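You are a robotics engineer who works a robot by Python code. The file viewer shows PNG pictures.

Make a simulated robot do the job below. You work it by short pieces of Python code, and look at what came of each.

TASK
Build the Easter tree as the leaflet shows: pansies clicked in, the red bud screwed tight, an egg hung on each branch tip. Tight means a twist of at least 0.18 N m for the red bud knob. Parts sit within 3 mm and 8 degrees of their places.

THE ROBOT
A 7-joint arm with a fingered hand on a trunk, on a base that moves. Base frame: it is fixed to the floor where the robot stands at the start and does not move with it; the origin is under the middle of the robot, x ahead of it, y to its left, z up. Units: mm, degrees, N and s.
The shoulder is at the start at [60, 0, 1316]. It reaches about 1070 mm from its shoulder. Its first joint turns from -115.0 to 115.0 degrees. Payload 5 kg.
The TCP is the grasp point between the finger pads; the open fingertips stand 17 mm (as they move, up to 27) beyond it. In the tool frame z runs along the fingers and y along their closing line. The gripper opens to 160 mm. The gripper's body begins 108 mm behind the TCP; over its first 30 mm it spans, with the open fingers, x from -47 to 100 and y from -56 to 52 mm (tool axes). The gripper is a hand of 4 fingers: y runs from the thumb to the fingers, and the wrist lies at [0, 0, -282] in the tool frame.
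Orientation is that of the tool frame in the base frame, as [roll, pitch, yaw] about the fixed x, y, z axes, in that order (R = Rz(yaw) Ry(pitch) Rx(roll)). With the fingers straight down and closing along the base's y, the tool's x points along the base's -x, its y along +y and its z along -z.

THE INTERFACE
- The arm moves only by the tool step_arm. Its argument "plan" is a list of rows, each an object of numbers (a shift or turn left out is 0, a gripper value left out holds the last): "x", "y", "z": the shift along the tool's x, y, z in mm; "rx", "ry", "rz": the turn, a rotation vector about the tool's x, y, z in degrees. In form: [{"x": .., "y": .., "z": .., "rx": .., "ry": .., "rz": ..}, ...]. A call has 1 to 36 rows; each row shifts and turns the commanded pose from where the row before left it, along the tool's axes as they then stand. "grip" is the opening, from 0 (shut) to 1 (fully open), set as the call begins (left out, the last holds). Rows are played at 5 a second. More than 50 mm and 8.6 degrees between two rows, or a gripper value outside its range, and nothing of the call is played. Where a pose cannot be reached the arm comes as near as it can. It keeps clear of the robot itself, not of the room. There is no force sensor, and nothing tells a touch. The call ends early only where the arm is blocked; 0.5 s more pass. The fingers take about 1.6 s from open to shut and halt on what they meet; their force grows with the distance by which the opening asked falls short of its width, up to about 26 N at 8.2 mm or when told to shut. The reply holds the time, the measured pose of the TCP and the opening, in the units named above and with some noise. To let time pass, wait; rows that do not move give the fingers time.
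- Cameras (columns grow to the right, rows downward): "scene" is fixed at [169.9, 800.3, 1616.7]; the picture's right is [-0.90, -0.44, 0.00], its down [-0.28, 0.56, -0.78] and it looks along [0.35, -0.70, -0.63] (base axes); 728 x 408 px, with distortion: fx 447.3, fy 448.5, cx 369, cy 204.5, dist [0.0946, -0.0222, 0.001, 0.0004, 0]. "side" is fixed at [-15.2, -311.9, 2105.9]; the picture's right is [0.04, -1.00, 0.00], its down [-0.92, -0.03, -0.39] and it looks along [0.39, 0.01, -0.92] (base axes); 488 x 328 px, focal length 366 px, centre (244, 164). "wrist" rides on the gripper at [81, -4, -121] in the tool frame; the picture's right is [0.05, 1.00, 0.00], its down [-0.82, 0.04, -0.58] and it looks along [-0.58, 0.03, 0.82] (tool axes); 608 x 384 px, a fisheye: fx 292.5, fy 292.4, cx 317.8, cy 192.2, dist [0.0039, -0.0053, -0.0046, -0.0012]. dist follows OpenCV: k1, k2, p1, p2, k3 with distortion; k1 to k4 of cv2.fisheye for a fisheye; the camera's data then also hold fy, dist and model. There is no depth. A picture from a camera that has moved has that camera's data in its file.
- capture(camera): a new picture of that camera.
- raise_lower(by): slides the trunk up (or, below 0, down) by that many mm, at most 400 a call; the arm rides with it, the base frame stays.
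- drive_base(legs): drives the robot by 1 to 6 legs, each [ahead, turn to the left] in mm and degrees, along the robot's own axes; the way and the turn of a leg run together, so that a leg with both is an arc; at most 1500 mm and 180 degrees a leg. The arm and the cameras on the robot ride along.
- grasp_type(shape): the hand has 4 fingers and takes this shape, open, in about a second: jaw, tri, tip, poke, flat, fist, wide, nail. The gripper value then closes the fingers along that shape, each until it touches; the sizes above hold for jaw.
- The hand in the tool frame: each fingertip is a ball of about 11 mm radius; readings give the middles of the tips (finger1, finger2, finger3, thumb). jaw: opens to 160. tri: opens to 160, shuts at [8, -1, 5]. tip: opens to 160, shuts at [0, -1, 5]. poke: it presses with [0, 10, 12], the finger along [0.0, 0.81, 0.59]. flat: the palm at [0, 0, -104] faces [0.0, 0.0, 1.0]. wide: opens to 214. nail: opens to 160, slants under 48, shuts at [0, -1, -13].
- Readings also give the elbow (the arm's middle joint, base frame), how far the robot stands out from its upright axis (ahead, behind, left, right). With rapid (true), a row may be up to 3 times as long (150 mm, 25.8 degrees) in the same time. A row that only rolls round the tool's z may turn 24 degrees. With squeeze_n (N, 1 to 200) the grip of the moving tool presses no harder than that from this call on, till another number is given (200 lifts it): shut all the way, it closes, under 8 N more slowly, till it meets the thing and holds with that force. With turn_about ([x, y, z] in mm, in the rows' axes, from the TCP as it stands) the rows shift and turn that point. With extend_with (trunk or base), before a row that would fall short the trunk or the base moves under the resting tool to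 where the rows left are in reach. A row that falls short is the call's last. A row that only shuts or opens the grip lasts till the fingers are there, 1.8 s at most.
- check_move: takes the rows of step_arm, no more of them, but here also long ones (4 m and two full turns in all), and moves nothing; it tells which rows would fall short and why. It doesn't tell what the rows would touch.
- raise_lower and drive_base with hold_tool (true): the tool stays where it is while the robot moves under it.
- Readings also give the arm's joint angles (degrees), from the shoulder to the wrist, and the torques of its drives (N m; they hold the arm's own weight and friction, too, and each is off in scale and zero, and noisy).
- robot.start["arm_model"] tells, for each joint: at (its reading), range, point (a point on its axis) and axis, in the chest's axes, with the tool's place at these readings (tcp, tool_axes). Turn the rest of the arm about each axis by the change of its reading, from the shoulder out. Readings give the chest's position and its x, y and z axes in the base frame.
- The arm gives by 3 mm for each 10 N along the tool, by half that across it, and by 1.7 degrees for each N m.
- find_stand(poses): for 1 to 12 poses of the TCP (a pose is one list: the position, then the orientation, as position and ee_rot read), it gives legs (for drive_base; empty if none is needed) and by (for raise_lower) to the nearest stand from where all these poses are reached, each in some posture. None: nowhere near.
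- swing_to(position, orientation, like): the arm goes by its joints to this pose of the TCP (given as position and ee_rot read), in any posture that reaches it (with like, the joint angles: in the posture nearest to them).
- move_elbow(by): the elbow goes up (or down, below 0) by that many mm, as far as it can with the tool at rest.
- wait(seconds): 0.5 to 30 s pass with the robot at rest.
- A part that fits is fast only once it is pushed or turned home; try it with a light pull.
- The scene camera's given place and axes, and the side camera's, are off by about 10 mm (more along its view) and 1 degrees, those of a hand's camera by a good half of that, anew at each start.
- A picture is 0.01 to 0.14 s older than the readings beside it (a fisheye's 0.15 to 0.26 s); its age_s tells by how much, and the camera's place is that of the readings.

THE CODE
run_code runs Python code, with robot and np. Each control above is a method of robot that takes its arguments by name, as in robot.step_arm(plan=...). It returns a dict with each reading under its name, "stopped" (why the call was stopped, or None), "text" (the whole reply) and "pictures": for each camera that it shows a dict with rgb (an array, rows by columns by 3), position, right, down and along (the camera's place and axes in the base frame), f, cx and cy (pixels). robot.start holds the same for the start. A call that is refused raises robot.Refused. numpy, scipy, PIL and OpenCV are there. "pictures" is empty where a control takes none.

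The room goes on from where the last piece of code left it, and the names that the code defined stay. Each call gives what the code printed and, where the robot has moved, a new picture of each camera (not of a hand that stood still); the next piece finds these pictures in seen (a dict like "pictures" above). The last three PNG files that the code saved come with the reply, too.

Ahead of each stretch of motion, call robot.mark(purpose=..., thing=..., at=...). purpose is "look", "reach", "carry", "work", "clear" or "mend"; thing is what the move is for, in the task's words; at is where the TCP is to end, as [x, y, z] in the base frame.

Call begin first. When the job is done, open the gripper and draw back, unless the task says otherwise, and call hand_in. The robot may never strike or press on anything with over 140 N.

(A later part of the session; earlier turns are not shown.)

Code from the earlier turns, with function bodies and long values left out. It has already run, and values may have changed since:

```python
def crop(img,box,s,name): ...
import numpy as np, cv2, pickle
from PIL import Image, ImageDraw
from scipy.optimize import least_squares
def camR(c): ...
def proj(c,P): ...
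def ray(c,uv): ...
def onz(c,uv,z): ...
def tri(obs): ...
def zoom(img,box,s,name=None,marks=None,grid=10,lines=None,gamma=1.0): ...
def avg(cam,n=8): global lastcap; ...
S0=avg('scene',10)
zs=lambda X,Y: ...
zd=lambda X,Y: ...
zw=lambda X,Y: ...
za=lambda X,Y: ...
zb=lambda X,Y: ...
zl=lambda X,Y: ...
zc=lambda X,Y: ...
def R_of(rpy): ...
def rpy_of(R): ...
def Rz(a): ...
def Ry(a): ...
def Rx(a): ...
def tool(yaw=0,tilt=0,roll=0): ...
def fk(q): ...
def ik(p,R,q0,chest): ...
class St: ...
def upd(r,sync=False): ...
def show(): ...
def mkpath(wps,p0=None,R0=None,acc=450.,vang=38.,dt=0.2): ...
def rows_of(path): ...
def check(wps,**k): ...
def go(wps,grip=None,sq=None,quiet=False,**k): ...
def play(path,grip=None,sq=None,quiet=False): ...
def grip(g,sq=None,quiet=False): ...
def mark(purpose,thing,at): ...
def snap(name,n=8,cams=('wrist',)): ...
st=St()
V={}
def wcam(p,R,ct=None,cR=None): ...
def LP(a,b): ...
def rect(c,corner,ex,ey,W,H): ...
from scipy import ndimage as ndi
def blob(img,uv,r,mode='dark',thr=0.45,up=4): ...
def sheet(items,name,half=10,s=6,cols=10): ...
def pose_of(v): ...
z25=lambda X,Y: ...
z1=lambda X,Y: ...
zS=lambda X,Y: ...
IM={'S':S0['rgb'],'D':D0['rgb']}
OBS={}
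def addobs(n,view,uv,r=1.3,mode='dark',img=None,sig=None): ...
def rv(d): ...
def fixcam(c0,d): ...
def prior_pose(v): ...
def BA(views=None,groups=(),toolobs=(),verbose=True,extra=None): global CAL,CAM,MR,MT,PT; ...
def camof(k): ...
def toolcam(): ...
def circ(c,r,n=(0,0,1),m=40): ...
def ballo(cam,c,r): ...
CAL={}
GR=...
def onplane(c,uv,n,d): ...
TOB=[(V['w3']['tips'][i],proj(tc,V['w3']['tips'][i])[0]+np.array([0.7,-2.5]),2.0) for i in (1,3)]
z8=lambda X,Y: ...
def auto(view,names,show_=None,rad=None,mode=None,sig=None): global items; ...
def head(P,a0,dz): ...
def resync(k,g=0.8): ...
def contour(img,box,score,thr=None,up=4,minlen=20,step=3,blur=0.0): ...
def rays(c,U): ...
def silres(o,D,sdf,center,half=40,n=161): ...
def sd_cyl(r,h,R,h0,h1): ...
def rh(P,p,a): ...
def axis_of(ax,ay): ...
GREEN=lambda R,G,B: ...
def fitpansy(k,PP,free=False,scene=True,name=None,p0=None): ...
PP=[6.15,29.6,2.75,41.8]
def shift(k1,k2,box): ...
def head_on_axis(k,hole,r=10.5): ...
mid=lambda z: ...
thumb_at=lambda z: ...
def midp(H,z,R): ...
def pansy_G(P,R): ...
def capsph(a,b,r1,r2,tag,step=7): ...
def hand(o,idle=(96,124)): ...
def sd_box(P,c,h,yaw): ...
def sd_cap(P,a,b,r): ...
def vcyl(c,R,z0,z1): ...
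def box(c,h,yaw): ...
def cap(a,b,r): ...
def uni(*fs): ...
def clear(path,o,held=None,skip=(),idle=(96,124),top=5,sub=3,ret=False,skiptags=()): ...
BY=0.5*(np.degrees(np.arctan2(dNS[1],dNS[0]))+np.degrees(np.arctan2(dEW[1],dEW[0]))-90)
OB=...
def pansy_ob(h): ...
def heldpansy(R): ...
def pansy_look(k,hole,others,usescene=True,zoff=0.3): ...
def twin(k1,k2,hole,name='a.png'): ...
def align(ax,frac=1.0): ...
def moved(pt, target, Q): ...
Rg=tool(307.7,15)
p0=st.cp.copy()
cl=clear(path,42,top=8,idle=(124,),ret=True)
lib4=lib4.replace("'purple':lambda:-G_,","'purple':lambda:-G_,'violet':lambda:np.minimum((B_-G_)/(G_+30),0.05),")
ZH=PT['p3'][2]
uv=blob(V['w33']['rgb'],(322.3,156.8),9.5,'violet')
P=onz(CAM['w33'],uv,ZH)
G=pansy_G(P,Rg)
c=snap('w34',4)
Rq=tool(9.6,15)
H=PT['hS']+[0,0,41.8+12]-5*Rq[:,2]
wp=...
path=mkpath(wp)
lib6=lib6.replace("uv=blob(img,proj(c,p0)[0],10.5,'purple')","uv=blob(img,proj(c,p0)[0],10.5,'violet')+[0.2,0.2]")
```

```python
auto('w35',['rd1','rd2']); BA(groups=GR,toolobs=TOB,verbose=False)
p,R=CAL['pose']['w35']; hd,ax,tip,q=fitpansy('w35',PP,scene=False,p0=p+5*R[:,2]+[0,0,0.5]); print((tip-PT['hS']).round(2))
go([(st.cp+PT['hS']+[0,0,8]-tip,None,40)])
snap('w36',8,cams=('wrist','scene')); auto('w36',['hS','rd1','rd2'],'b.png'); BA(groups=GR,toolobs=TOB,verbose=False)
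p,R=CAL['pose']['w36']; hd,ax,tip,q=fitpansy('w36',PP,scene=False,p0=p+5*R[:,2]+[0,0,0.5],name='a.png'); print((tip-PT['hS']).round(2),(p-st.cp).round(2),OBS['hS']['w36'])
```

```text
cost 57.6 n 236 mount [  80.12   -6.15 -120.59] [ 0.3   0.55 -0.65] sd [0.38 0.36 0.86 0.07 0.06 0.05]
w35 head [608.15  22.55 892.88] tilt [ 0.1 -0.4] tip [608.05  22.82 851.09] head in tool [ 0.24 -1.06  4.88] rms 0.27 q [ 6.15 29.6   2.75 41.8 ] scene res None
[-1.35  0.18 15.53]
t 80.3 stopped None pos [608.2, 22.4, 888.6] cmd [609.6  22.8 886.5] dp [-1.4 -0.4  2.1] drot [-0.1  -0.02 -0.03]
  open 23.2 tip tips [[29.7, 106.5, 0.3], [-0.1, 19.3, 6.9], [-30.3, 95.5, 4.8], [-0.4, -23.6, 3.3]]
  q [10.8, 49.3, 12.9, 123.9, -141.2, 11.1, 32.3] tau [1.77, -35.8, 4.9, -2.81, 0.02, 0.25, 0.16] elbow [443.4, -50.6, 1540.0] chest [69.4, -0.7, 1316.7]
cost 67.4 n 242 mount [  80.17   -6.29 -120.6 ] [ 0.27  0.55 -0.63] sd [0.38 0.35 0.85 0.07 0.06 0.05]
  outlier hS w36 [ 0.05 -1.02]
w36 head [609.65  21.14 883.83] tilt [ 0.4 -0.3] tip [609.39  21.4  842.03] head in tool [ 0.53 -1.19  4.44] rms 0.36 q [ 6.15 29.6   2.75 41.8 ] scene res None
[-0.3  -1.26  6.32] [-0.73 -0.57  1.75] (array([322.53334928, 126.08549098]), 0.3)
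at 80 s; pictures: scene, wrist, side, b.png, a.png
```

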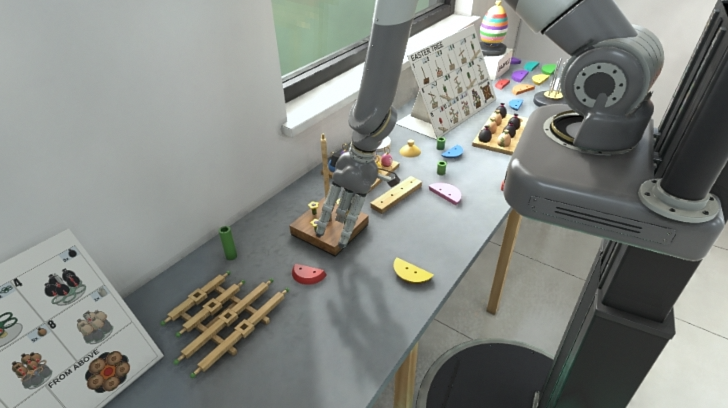

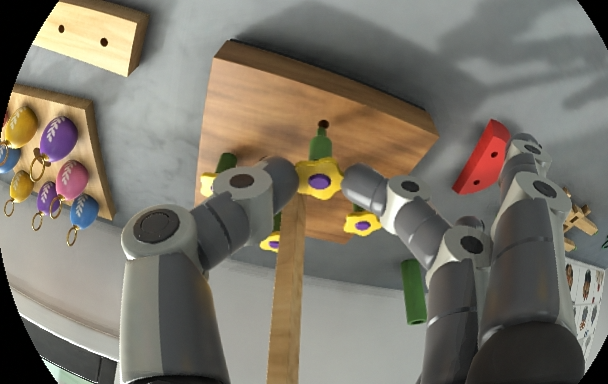

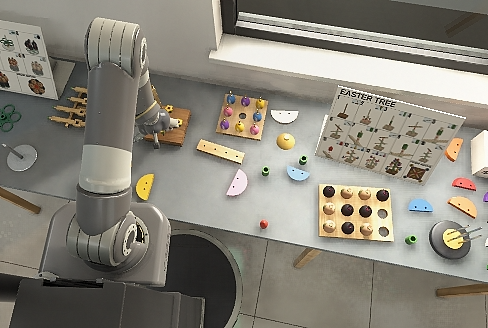

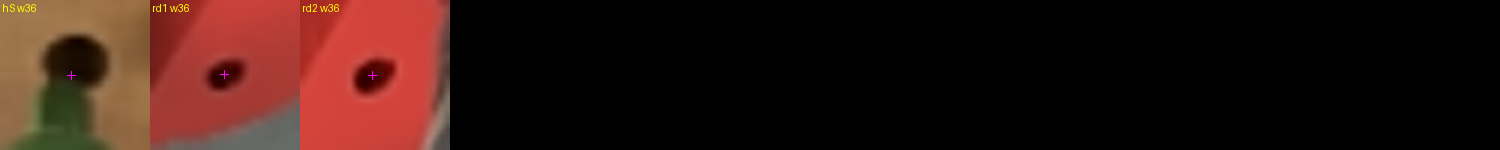

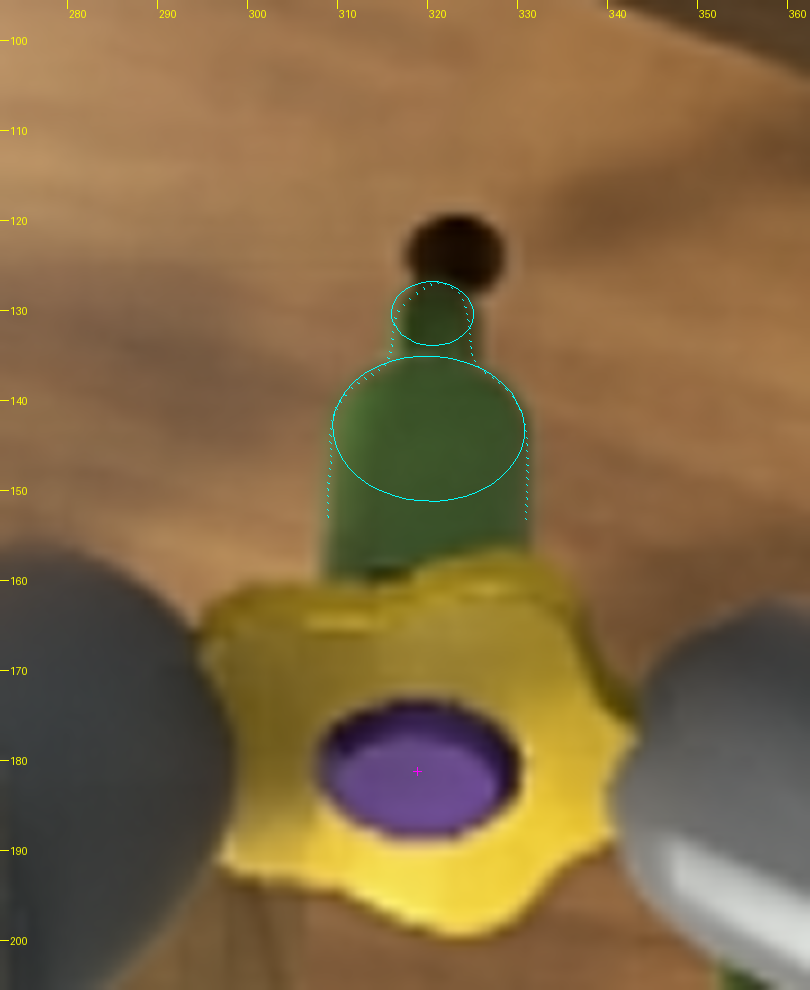

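```python
OBS['hS']['w36']=(np.array([323.1,123.8]),0.3); BA(groups=GR,toolobs=TOB,verbose=False)
p,R=CAL['pose']['w36']; hd,ax,tip,q=fitpansy('w36',PP,scene=False,p0=p+5*R[:,2]+[0,0,0.5]); print((tip-PT['hS']).round(2))
tipT=R.T@(tip-p)
go([(st.cp+PT['hS']+[0,0,2.5]-tip,None,25)])
snap('w37',8); auto('w37',['rd1','rd2'])
# carry the hole from the last picture by the wood grain beside it
dd=0.5*(shift('w36','w37',(285,95,312,135))+shift('w36','w37',(334,100,362,135))); print(dd)
OBS['hS']['w37']=(OBS['hS']['w36'][0]+dd,0.3); BA(groups=GR,toolobs=TOB,verbose=False)
p,R=CAL['pose']['w37']; tip=p+R@tipT; print((tip-PT['hS']).round(2))
zoom(V['w37']['rgb'],(290,105,350,160),14,'a.png',marks=[OBS['hS']['w37'][0],proj(CAM['w37'],tip)[0]])
```

```text
cost 58.6 n 242 mount [  80.07   -6.22 -120.55] [ 0.29  0.56 -0.65] sd [0.37 0.35 0.85 0.07 0.06 0.05]
w36 head [610.13  21.2  884.18] tilt [ 0.4 -0.3] tip [609.88  21.4  842.38] head in tool [ 0.48 -1.13  4.45] rms 0.36 q [ 6.15 29.6   2.75 41.8 ] scene res None
[ 0.45 -1.38  6.86]
t 81.1 stopped None pos [608.6, 24.8, 883.6] cmd [609.1  24.2 882.1] dp [-0.5  0.6  1.5] drot [-0.1  -0.02 -0.03]
  open 23.2 tip tips [[29.7, 106.5, 0.3], [-0.1, 19.3, 6.9], [-30.3, 95.5, 4.8], [-0.4, -23.6, 3.3]]
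  q [11.2, 50.2, 13.4, 123.7, -141.7, 12.0, 32.1] tau [2.15, -35.46, 5.73, -2.63, -0.1, 0.2, 0.08] elbow [447.0, -52.9, 1536.5] chest [69.4, -0.7, 1316.7]
[-2.35   5.195]
cost 60.6 n 248 mount [  80.03   -6.31 -120.54] [ 0.27  0.57 -0.65] sd [0.37 0.35 0.85 0.07 0.06 0.05]
[-0.48 -0.03  2.2 ]
at 81 s; pictures: scene, wrist, side, a.png
```

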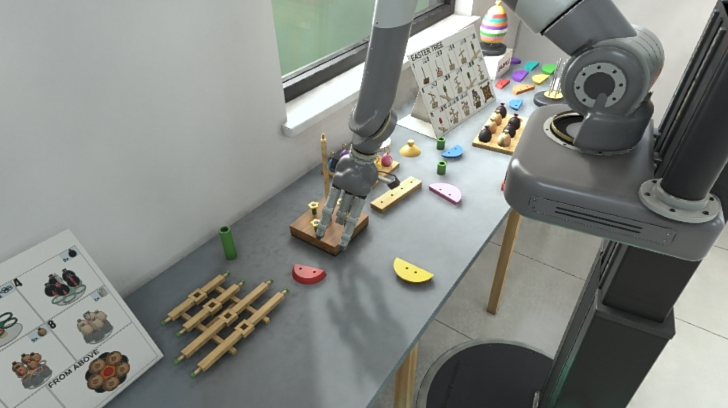

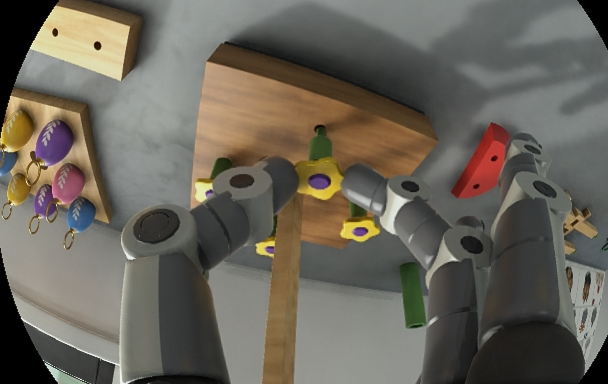

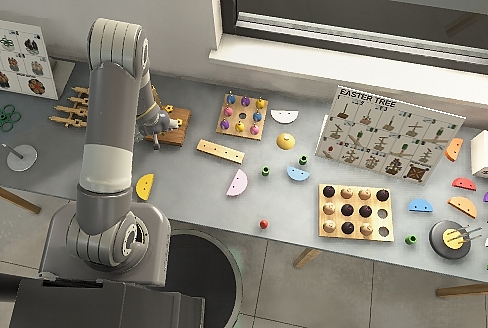

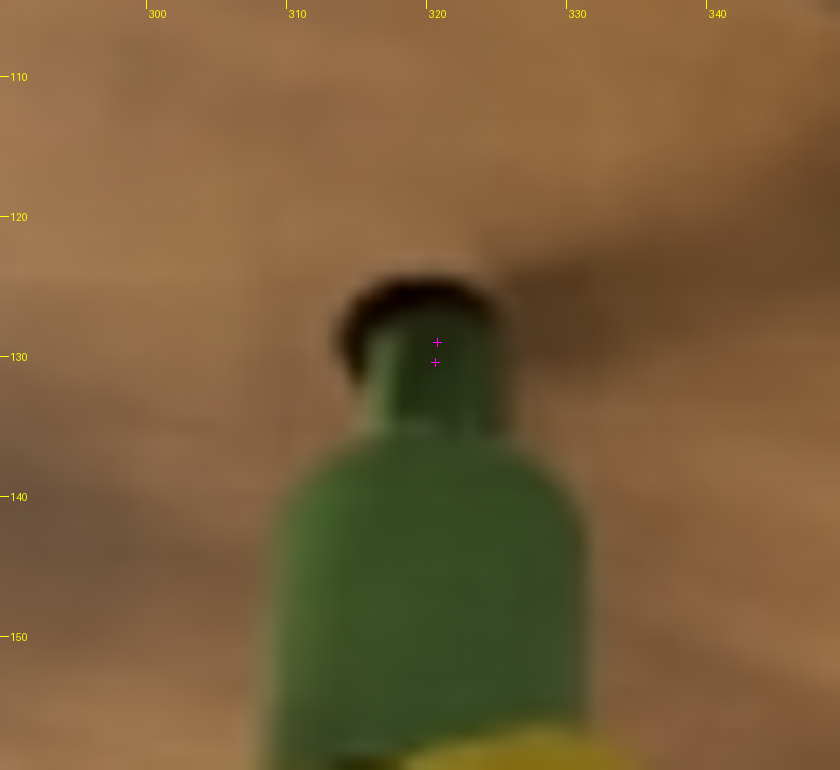

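```python
OBS['hS']['w37']=(np.array([319.5,129.0]),0.4)
p0=st.cp+[0.6,-0.5,0]; seat=p0+[0,0,-2.2-12.2]
mark('work','pansy',seat)
go([(p0+[0,0,-1.2],None,12,0.5),(seat+[0,0,1],None,20,1),(seat+[0,0,-3.8],None,10)])
c=snap('w38',6,cams=('wrist','scene'))
print(blob(c['rgb'],(319,181),10.5,'violet'),'before',blob(V['w37']['rgb'],(319,181),10.5,'violet'))
twin('w37','w38','hS')
```

```text
t 82.7 stopped None pos [609.1, 23.7, 869.5] cmd [609.7  23.7 863.9] dp [-0.6  0.   5.6] drot [-0.08 -0.11  0.07]
  open 23.3 tip tips [[29.7, 106.5, 0.3], [-0.1, 19.3, 6.9], [-30.3, 95.5, 4.8], [-0.2, -23.3, 3.7]]
  q [12.5, 52.8, 14.6, 122.6, -143.3, 14.0, 31.5] tau [2.73, -30.31, 3.65, -2.31, -0.04, 0.62, 0.03] elbow [455.9, -59.9, 1522.7] chest [68.1, -0.3, 1316.8]
[319.37000804 181.77060576] before [318.68978857 181.06456875]
Traceback (most recent call last):
  File "code58", line 8, in <module>
    twin('w37','w38','hS')
    ~~~~^^^^^^^^^^^^^^^^^^
  File "code41", line 11, in twin
    o.paste(zoom(V[k]['rgb'],(245,115,395,215),5,grid=20),(750*i,0)); o.paste(zoom(V[k+'_scene']['rgb'],(u[0]-15,u[1]-10,u[0]+15,u[1]+10),25,marks=proj(CAM['S'],[PT[hole]+[0,0,29.6],PT[hole]])),(750*i,500))
                                                                                   ~^^^^^^^^^^^^
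KeyError: 'w37_scene'
at 83 s; pictures: scene, wrist, side
```

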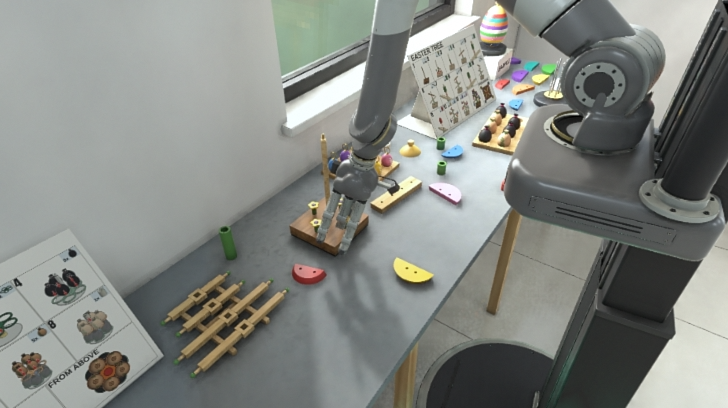

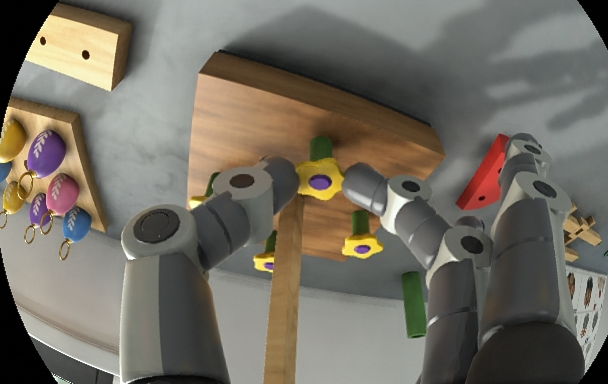

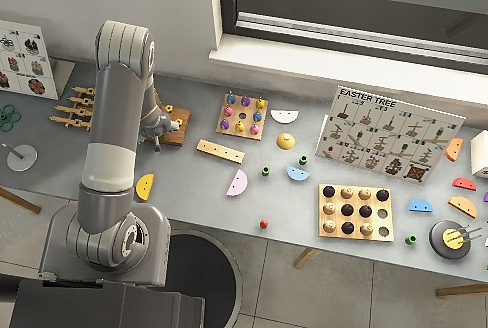

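```python
go([(st.cp+[0,0,7.0],None,14)])
c=snap('w39',6,cams=('wrist','scene'))
print(blob(c['rgb'],(319,181),10.5,'violet'),shift('w38','w39',(395,120,450,175)),shift('w38','w39',(342,232,385,262)))
zoom(c['rgb'],(230,110,410,270),6,'a.png')
```

```text
t 83.8 stopped None pos [607.9, 23.6, 870.9] cmd [609.7  23.7 870.9] dp [-1.8 -0.1 -0. ] drot [ 0.  0. -0.]
  open 22.8 tip tips [[29.7, 106.5, 0.3], [-0.1, 19.3, 6.9], [-30.3, 95.5, 4.8], [-0.2, -23.3, 3.7]]
  q [12.4, 52.3, 14.5, 123.0, -142.9, 13.8, 31.3] tau [2.32, -36.88, 5.24, -1.89, -0.08, 0.52, 0.1] elbow [454.4, -61.4, 1524.5] chest [69.3, 0.4, 1316.8]
[319.37960134 181.45756155] [-0.06 -0.17] [-0.03 -0.31]
at 84 s; pictures: scene, wrist, side, a.png
```

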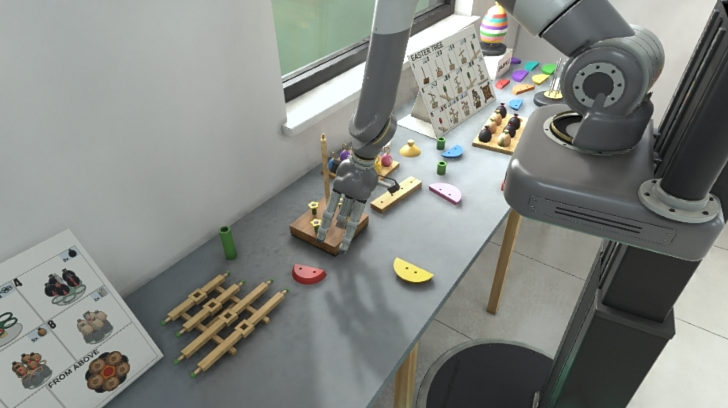

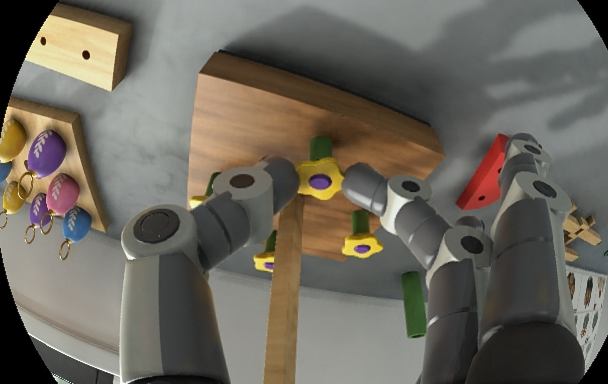

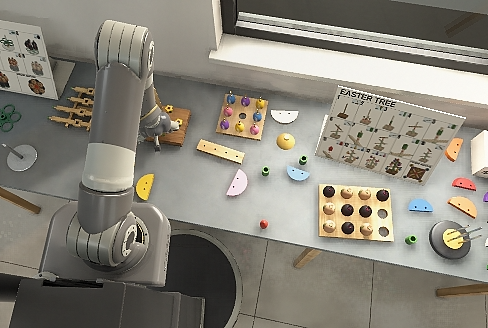

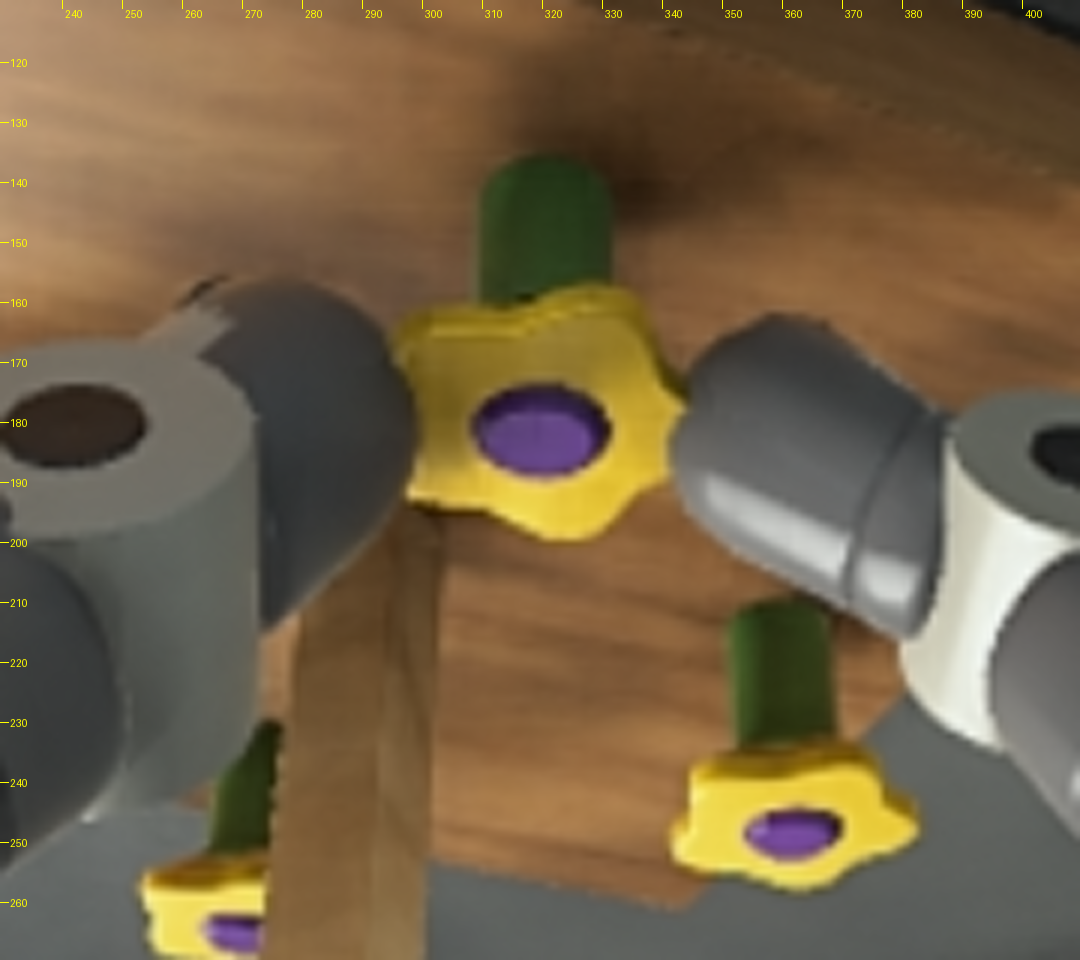

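```python
go([(st.cp+[0,0,2.5],None,12)])
c=snap('w40',6)
print(blob(c['rgb'],(319,181),10.5,'violet'),shift('w39','w40',(395,120,450,175)),shift('w39','w40',(342,232,385,262)))
pansy_ob('hS')
o=Image.new('RGB',(1500,900))
o.paste(zoom(V['w20']['rgb'],(0,55,100,175),7,marks=proj(CAM['w20'],[PT['sL']])),(0,0))
o.paste(zoom(V['w35']['rgb'],(375,240,455,330),9,marks=proj(CAM['w35'],[PT['sL']])),(720,0)); o.save('a.png')
zoom(V['w20']['rgb'],(0,130,160,260),9,'b.png',marks=proj(CAM['w20'],[PT[n+k] for n in 'ABCD' for k in '012']))
```

```text
t 84.6 stopped None pos [609.0, 24.4, 876.5] cmd [609.7  23.7 873.4] dp [-0.7  0.7  3.1] drot [ 0.13 -0.18  0.03]
  open 19.0 tip tips [[29.7, 106.5, 0.3], [0.2, 13.9, 3.7], [-30.3, 95.5, 4.8], [-0.7, -17.4, 0.6]]
  q [12.2, 51.4, 14.4, 123.3, -142.5, 13.3, 31.3] tau [2.95, -30.94, 0.97, -1.34, 0.24, 0.78, 0.16] elbow [451.6, -57.1, 1527.5] chest [68.2, 0.5, 1316.5]
[320.23027498 174.84151019] [-1.04 -4.83] [ 0.05 -5.3 ]
at 85 s; pictures: scene, wrist, side, a.png, b.png
```

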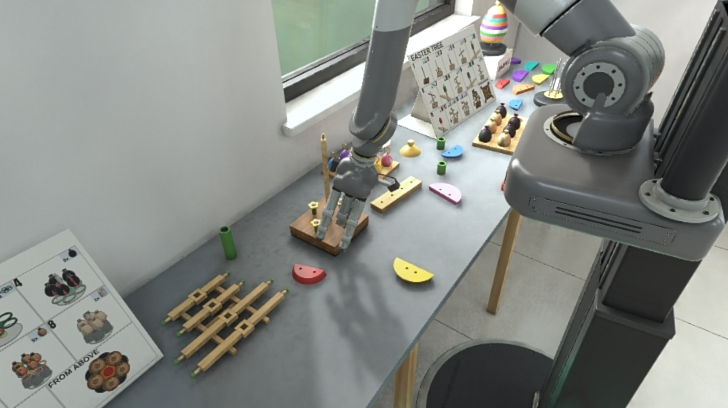

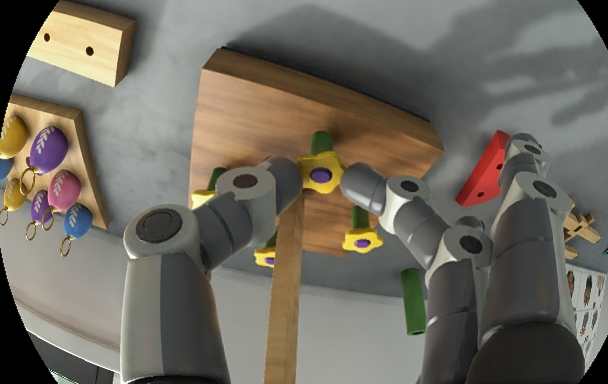

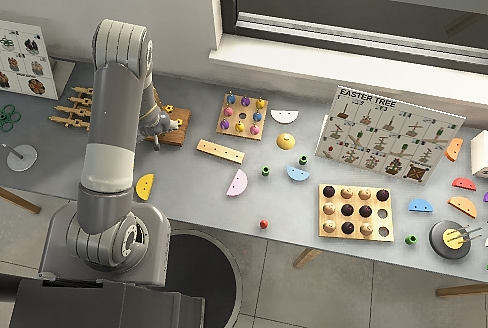

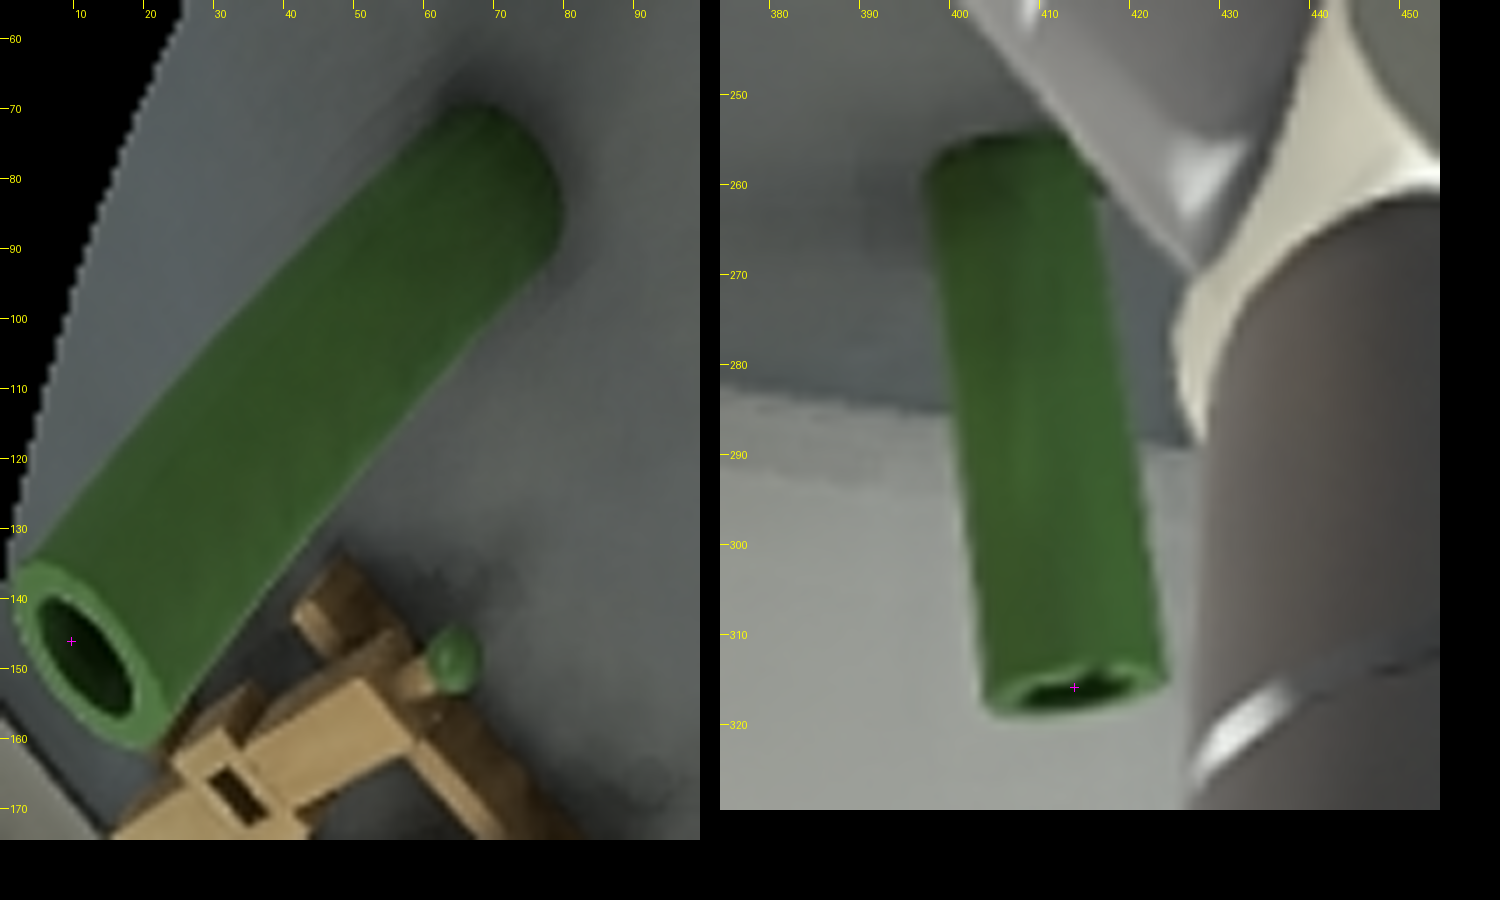

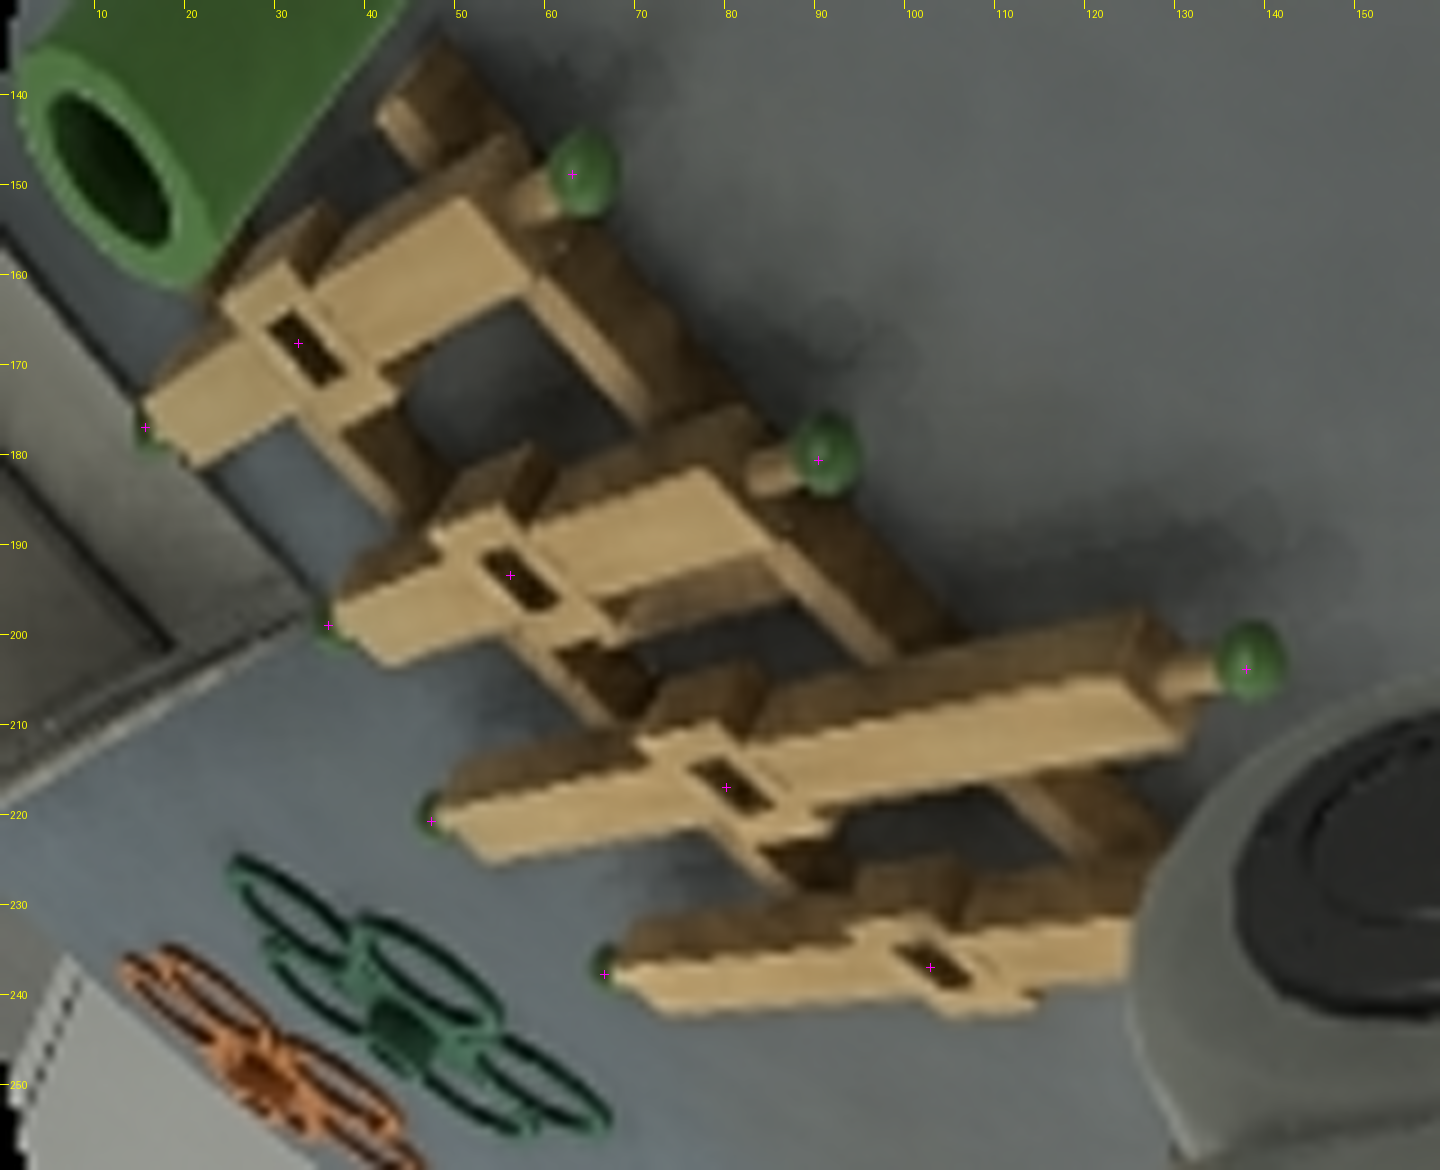

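```python
IM['w20']=V['w20']['rgb']; items=[]
z9=lambda X,Y:((X+.5)/9-.5,130+(Y+.5)/9-.5)
addobs('sL','w20',(11.8,148.3),mode=None,sig=0.5)
for n,XY in dict(D0=(306,348),C0=(520,580),B0=(731,786),A0=(934,966)).items(): addobs(n,'w20',z9(*XY),mode=None,sig=0.4)
for n,XY in dict(D2=(585,171),C2=(828,455),B2=(1251,661)).items(): addobs(n,'w20',z9(*XY),mode=None,sig=0.4)
addobs('sL','w35',(414.1,316.2),mode=None,sig=0.4)
BA(groups=GR,toolobs=TOB,verbose=False)
print({n:PT[n].round(1) for n in ['sL','A0','B0','C0','D0','s1','s2','s3','hE','hS','hN','hW']})
o=Image.new('RGB',(1500,900))
c=CAM['w20']; o.paste(zoom(V['w20']['rgb'],(0,125,35,170),20,lines=[proj(c,circ(PT['sL'],r)) for r in (8.5,13)]),(0,0))
c=CAM['w2']; o.paste(zoom(V['w2']['rgb'],(528,15,578,67),15,lines=[proj(c,circ(PT['s2'],r)) for r in (8.5,13)]+[proj(c,circ(PT['s2']-[0,0,32],13))]),(720,0)); o.save('a.png')
BC=np.mean([PT[n] for n in ('hN','hE','hS','hW')],0); ZB=BC[2]
def sq(c,half,yaw): return np.array([np.array(c)+Rz(yaw)@np.array([a*half,b*half,0]) for a,b in [(1,1),(-1,1),(-1,-1),(1,-1),(1,1)]])
o=Image.new('RGB',(1500,950))
for i,k in enumerate(('w7','w28','w35')):
    c=CAM[k]; u=proj(c,BC+[0,0,60])[0]
    L=[proj(c,np.array([p+[0,0,z] for z in np.linspace(0,150,16)])) for p in sq(BC,6,BY+45)[:4]]
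    o.paste(zoom(V[k]['rgb'],(u[0]-30,u[1]-40,u[0]+30,u[1]+75),8,lines=L),(500*i,0))
o.save('b.png')
zoom(S0['rgb'],(308,126,338,152),36,'c.png',marks=proj(CAM['S'],[BC+[0,0,z] for z in (238,258)]),lines=[proj(CAM['S'],sq(BC+[0,0,238],6,BY+45))])
```

```text
cost 64.1 n 266 mount [  80.15   -6.16 -120.6 ] [ 0.29  0.57 -0.66] sd [0.36 0.33 0.85 0.06 0.05 0.05]
{'sL': array([836.8, 206.7, 888.9]), 'A0': array([658.8, 378.1, 823.6]), 'B0': array([707.8, 369.9, 823.6]), 'C0': array([757.5, 360.9, 823.6]), 'D0': array([806.8, 352.6, 823.6]), 's1': array([ 477.9, -376.9,  836.1]), 's2': array([ 528.3, -520.1,  836.1]), 's3': array([ 237.5, -891.6,  836.1]), 'hE': array([653.3, -36.4, 835.4]), 'hS': array([609.4,  22.8, 835.4]), 'hN': array([712.8,   8. , 835.4]), 'hW': array([669.1,  67. , 835.3])}
at 85 s; pictures: a.png, b.png, c.png
```

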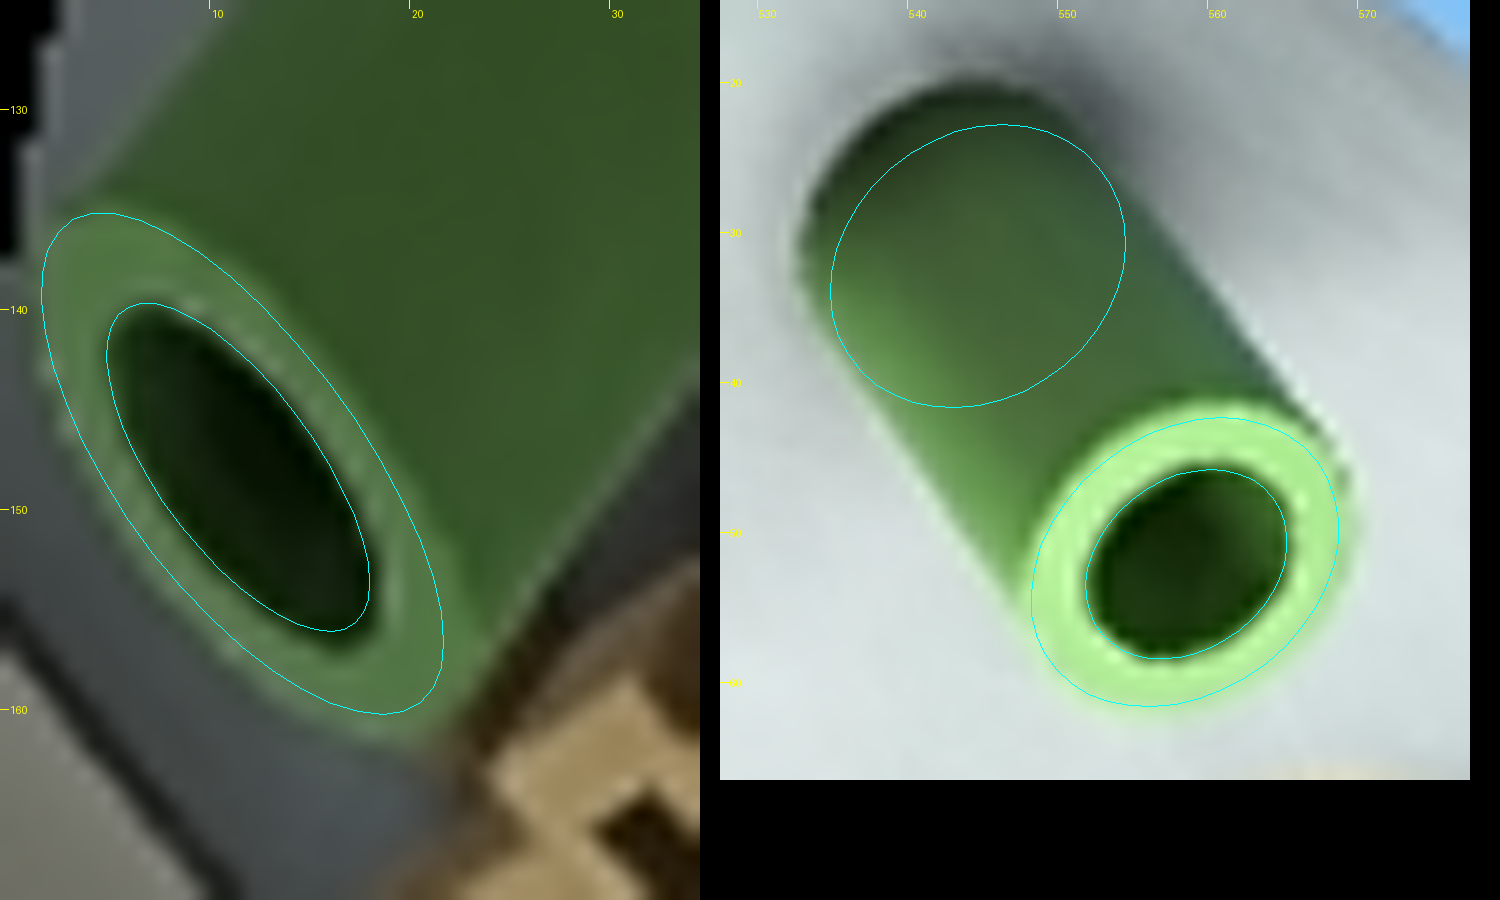

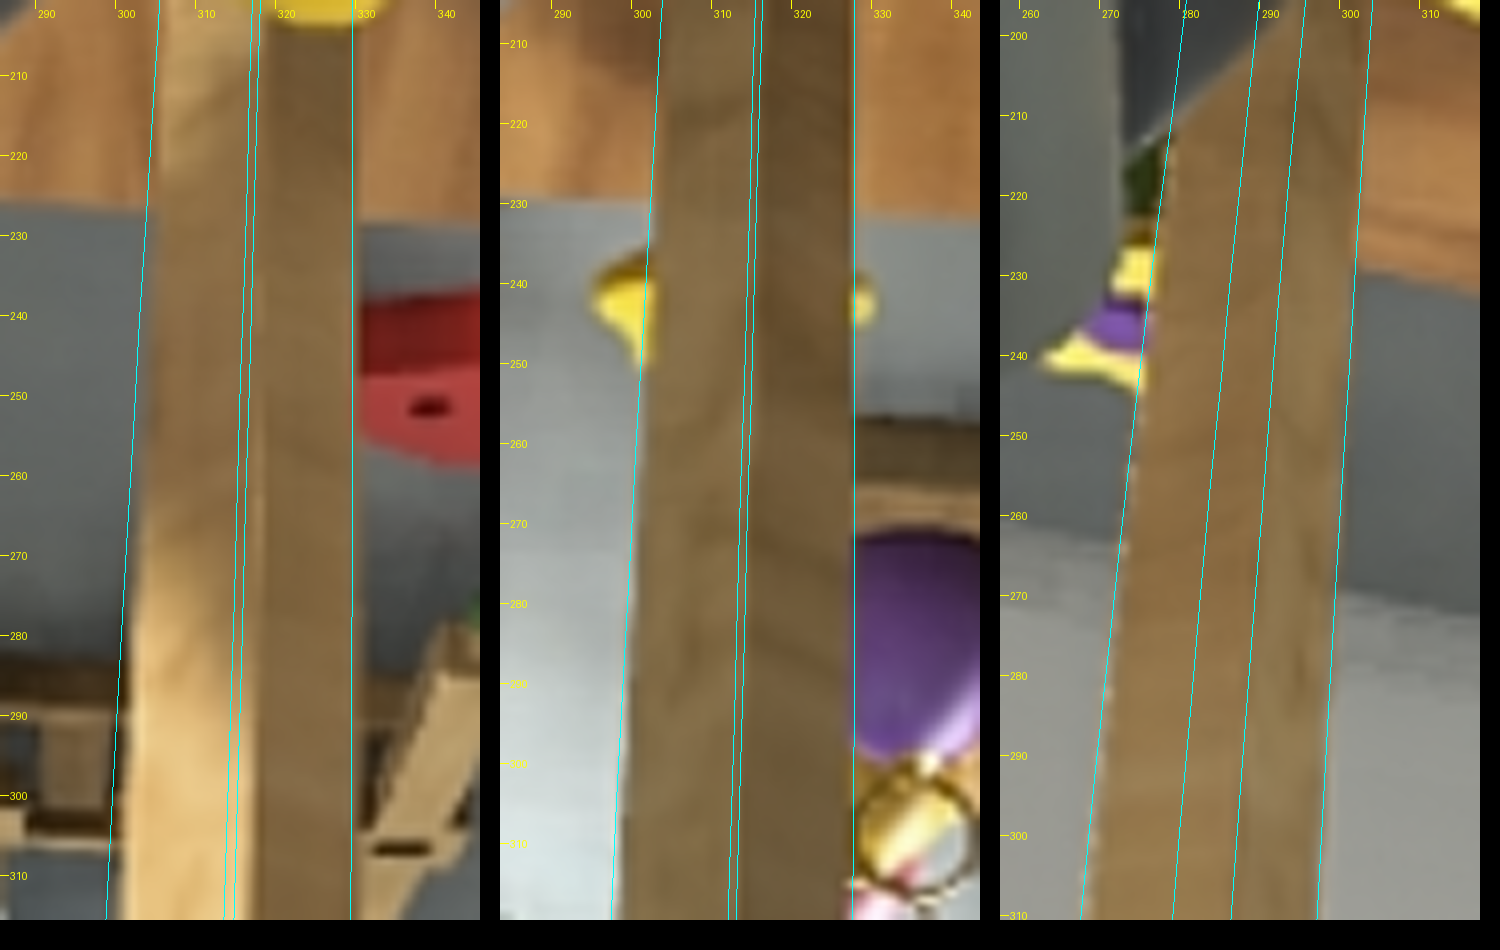

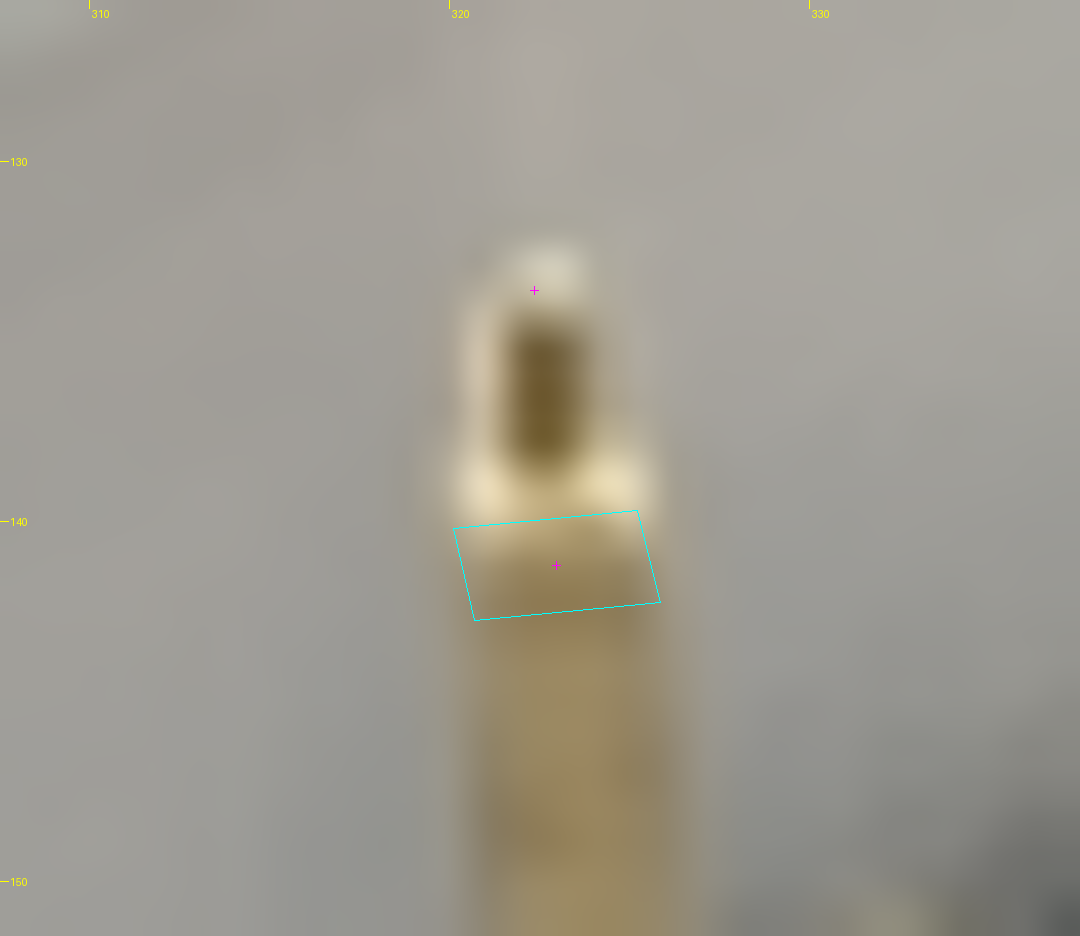

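```python
lib8 = r'''
def samp(im,uv): return ndi.map_coordinates(im,[uv[...,1],uv[...,0]],order=1,mode='nearest')
def edges(S,U,N,rng=4.0,mincon=0.0,inside=None):
    """S: score image (inside high). U: points, N: outward normals. returns offsets along N and weights"""
    t=np.arange(-rng-1.5,rng+1.51,0.25); Pf=samp(S,U[:,None,:]+N[:,None,:]*t[None,:,None])
    Tn=np.c_[-N[:,1],N[:,0]]
    Pf=(2*Pf+samp(S,(U+Tn)[:,None,:]+N[:,None,:]*t[None,:,None])+samp(S,(U-Tn)[:,None,:]+N[:,None,:]*t[None,:,None]))/4
    g=-ndi.gaussian_filter1d(Pf,2.5,axis=1,order=1)*4; g[:,:6]=-9e9; g[:,-6:]=-9e9
    i=g.argmax(1); ar=np.arange(len(U)); a,b,c=g[ar,i-1],g[ar,i],g[ar,i+1]
    ok=(a>-9e8)&(c>-9e8)&(b>mincon); d=np.where(ok,0.5*(a-c)/np.where(ok,a-2*b+c-1e-12,1),0)
    off=t[i]+0.25*d
    if inside is not None: ok&=inside(U+N*(off-2.5)[:,None])
    return off,ok
def cyl_outline(c,p,a,r,h0,h1,n=24,caps=(True,True),bore=None):
    """outline of a cylinder: 3D points and 3D outward offsets; p on the axis, a the unit axis"""
    v=c['position']-p; v2=v-(v@a)*a; D=np.linalg.norm(v2); e1=v2/D; e2=np.cross(a,e1); al=np.arccos(min(r/D,1)); P=[];O=[];T=[]
    for s in (1,-1):
        e=np.cos(al)*e1+s*np.sin(al)*e2
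        for h in np.linspace(h0+1.5,h1-1.5,n): P.append(p+h*a+r*e); T.append(a); O.append(e)
    hc=v@a
    for cap_,h,sg in ((caps[0],h0,-1),(caps[1],h1,1)):
        if not cap_: continue
        facing=(hc-h)*sg>0
        ts=np.linspace(al+0.25,2*np.pi-al-0.25,14) if facing else np.linspace(-al+0.25,al-0.25,14)
        for t in ts:
            e=np.cos(t)*e1+np.sin(t)*e2; P.append(p+h*a+r*e); T.append(np.cross(a,e)); O.append(sg*a+(0.3*e if facing else 0*e))
    return np.array(P),np.array(T),np.array(O)
def normals(c,P,T,O):
    U=proj(c,P); t=proj(c,P+0.05*T)-U; N=np.c_[-t[:,1],t[:,0]]; N/=np.linalg.norm(N,axis=1)[:,None]+1e-12
    o=proj(c,P+0.05*O)-U; N*=np.sign((N*o).sum(1))[:,None]; return U,N
def efit(terms,x0,sig,iters=(5,3,2),extra=None,verbose=True):
    """terms: list of (cam, score image, outline(x,cam)->P,T,O, sigma px, mincon, inside, [range scale])"""
    x=np.array(x0,float); x0=x.copy(); sig=np.array(sig,float)
    for rng in iters:
        M=[]
        for tm in terms:
            c,S,fn,sg,mc,ins=tm[:6]; U,N=normals(c,*fn(x,c)); off,ok=edges(S,U,N,max(1.5,rng*(tm[6] if len(tm)>6 else 1)),mc,ins)
            ok&=(U[:,0]>2)&(U[:,1]>2)&(U[:,0]<S.shape[1]-3)&(U[:,1]<S.shape[0]-3)
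            M.append((U+N*off[:,None],N,ok))
        def res(x):
            r=[(x-x0)/sig]
            for tm,(E,N,ok) in zip(terms,M):
                e=((proj(tm[0],tm[2](x,tm[0])[0])-E)*N).sum(1)[ok]/tm[3]; r.append(np.sign(e)*np.sqrt(2*np.log1p(e*e/2)))
            if extra: r.append(extra(x))
            return np.concatenate(r)
        s=least_squares(lambda d:res(x0+d*sig),(x-x0)/sig,diff_step=None); x=x0+s.x*sig
    sd=np.sqrt(np.diag(np.linalg.inv(s.jac.T@s.jac)))*sig
    info=[]
    for tm,(E,N,ok) in zip(terms,M):
        e=((proj(tm[0],tm[2](x,tm[0])[0])-E)*N).sum(1)[ok]; info.append((int(ok.sum()),round(float(np.median(np.abs(e))),2) if ok.any() else None))
    if verbose: print('fit',x.round(2),'sd',sd.round(2),info)
    return x,[(E[ok],proj(tm[0],tm[2](x,tm[0])[0])) for tm,(E,N,ok) in zip(terms,M)]
def dots(img,sets,name=None,pad=14,W=750,H=950):
    A=np.concatenate([s[1] for s in sets]); x0,y0=np.maximum(A.min(0)-pad,0); x1,y1=np.minimum(A.max(0)+pad,img.shape[1::-1]); s=min(W/(x1-x0+1),H/(y1-y0+1))
    x0,y0=int(x0),int(y0); im=zoom(img,(x0,y0,x1,y1),s); d=ImageDraw.Draw(im)
    for E,U in sets:
        for (u,v) in U: X,Y=(u-x0+.5)*s-.5,(v-y0+.5)*s-.5; d.ellipse([X-1.5,Y-1.5,X+1.5,Y+1.5],fill=(0,255,255))
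        for (u,v) in E: X,Y=(u-x0+.5)*s-.5,(v-y0+.5)*s-.5; d.ellipse([X-1,Y-1,X+1,Y+1],fill=(255,0,0))
    if name: im.save(name)
    return im
def side_by(ims,name):
    o=Image.new('RGB',(sum(i.width for i in ims),max(i.height for i in ims))); x=0
    for i in ims: o.paste(i,(x,0)); x+=i.width
    o.save(name)
def gscore(img): 
    f=img.astype(np.float32); return (f[...,1]-0.5*(f[...,0]+f[...,2]))/(f.sum(2)/3+15)
def wscore(img):
    f=img.astype(np.float32); return (f[...,0]-f[...,2])/(f.sum(2)/3+15)
def above(S,t): return lambda U:samp(S,U)>t
'''
open('lib8.py','w').write(lib8); exec(lib8)
ZT=800.3; OB['table']=lambda P:P[:,2]-ZT
OB['sL']=vcyl(PT['sL'],14,ZT,889)
for n in 'ABCD': OB['br'+n]=uni(cap(PT[n+'1'],PT[n+'2'],8),cap(PT[n+'0']-[0,0,6],PT[n+'0']-[0,0,6.1],15))
Rs=tool(-20,36); GL=PT['sL']+[0,0,-18]; G=GL-5*Rs[:,2]
p0=st.cp.copy()
wp=[(p0+[-8,0,45],None,120,25),(np.array([600,175,950.]),tool(0,24),220,70),(G-100*Rs[:,2],Rs,220,30),(G-45*Rs[:,2],Rs,120)]
path=mkpath(wp); cl=clear(path,48,idle=(124,),ret=True); print(cl[:7]); check(wp)
clear(mkpath([(G,Rs,60)],p0=G-45*Rs[:,2],R0=Rs),48,top=6)
```

```text
[(8.7, 'panhS', 'ttip', np.float64(0.0)), (15.2, 'panhE', 'td', np.float64(0.0)), (21.2, 'base', 'ttip', np.float64(0.0)), (22.9, 'stem', 'palm', np.float64(0.0)), (23.3, 'sL', 'ftip', np.float64(1.0)), (38.2, 'panhW', 'ftip', np.float64(0.0)), (56.3, 'table', 'ttip', np.float64(0.0))]
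13 rows: every row is in reach
fingertips at the last pose, as now bent (base frame): [[821.0, 325.0, 895.0], [815.0, 230.0, 909.0], [866.0, 297.0, 926.0], [803.0, 201.0, 911.0]]
clear [(10.0, 'sL', 'ttip', np.float64(1.0)), (39.9, 'brD', 'idle30', np.float64(1.0)), (42.7, 'wall', 'idle-30', np.float64(1.0)), (43.6, 'table', 'idle30', np.float64(1.0)), (76.7, 'brC', 'idle30', np.float64(1.0)), (83.0, 'brB', 'cam', np.float64(1.0))]
at 85 s; pictures: scene, wrist, side
```

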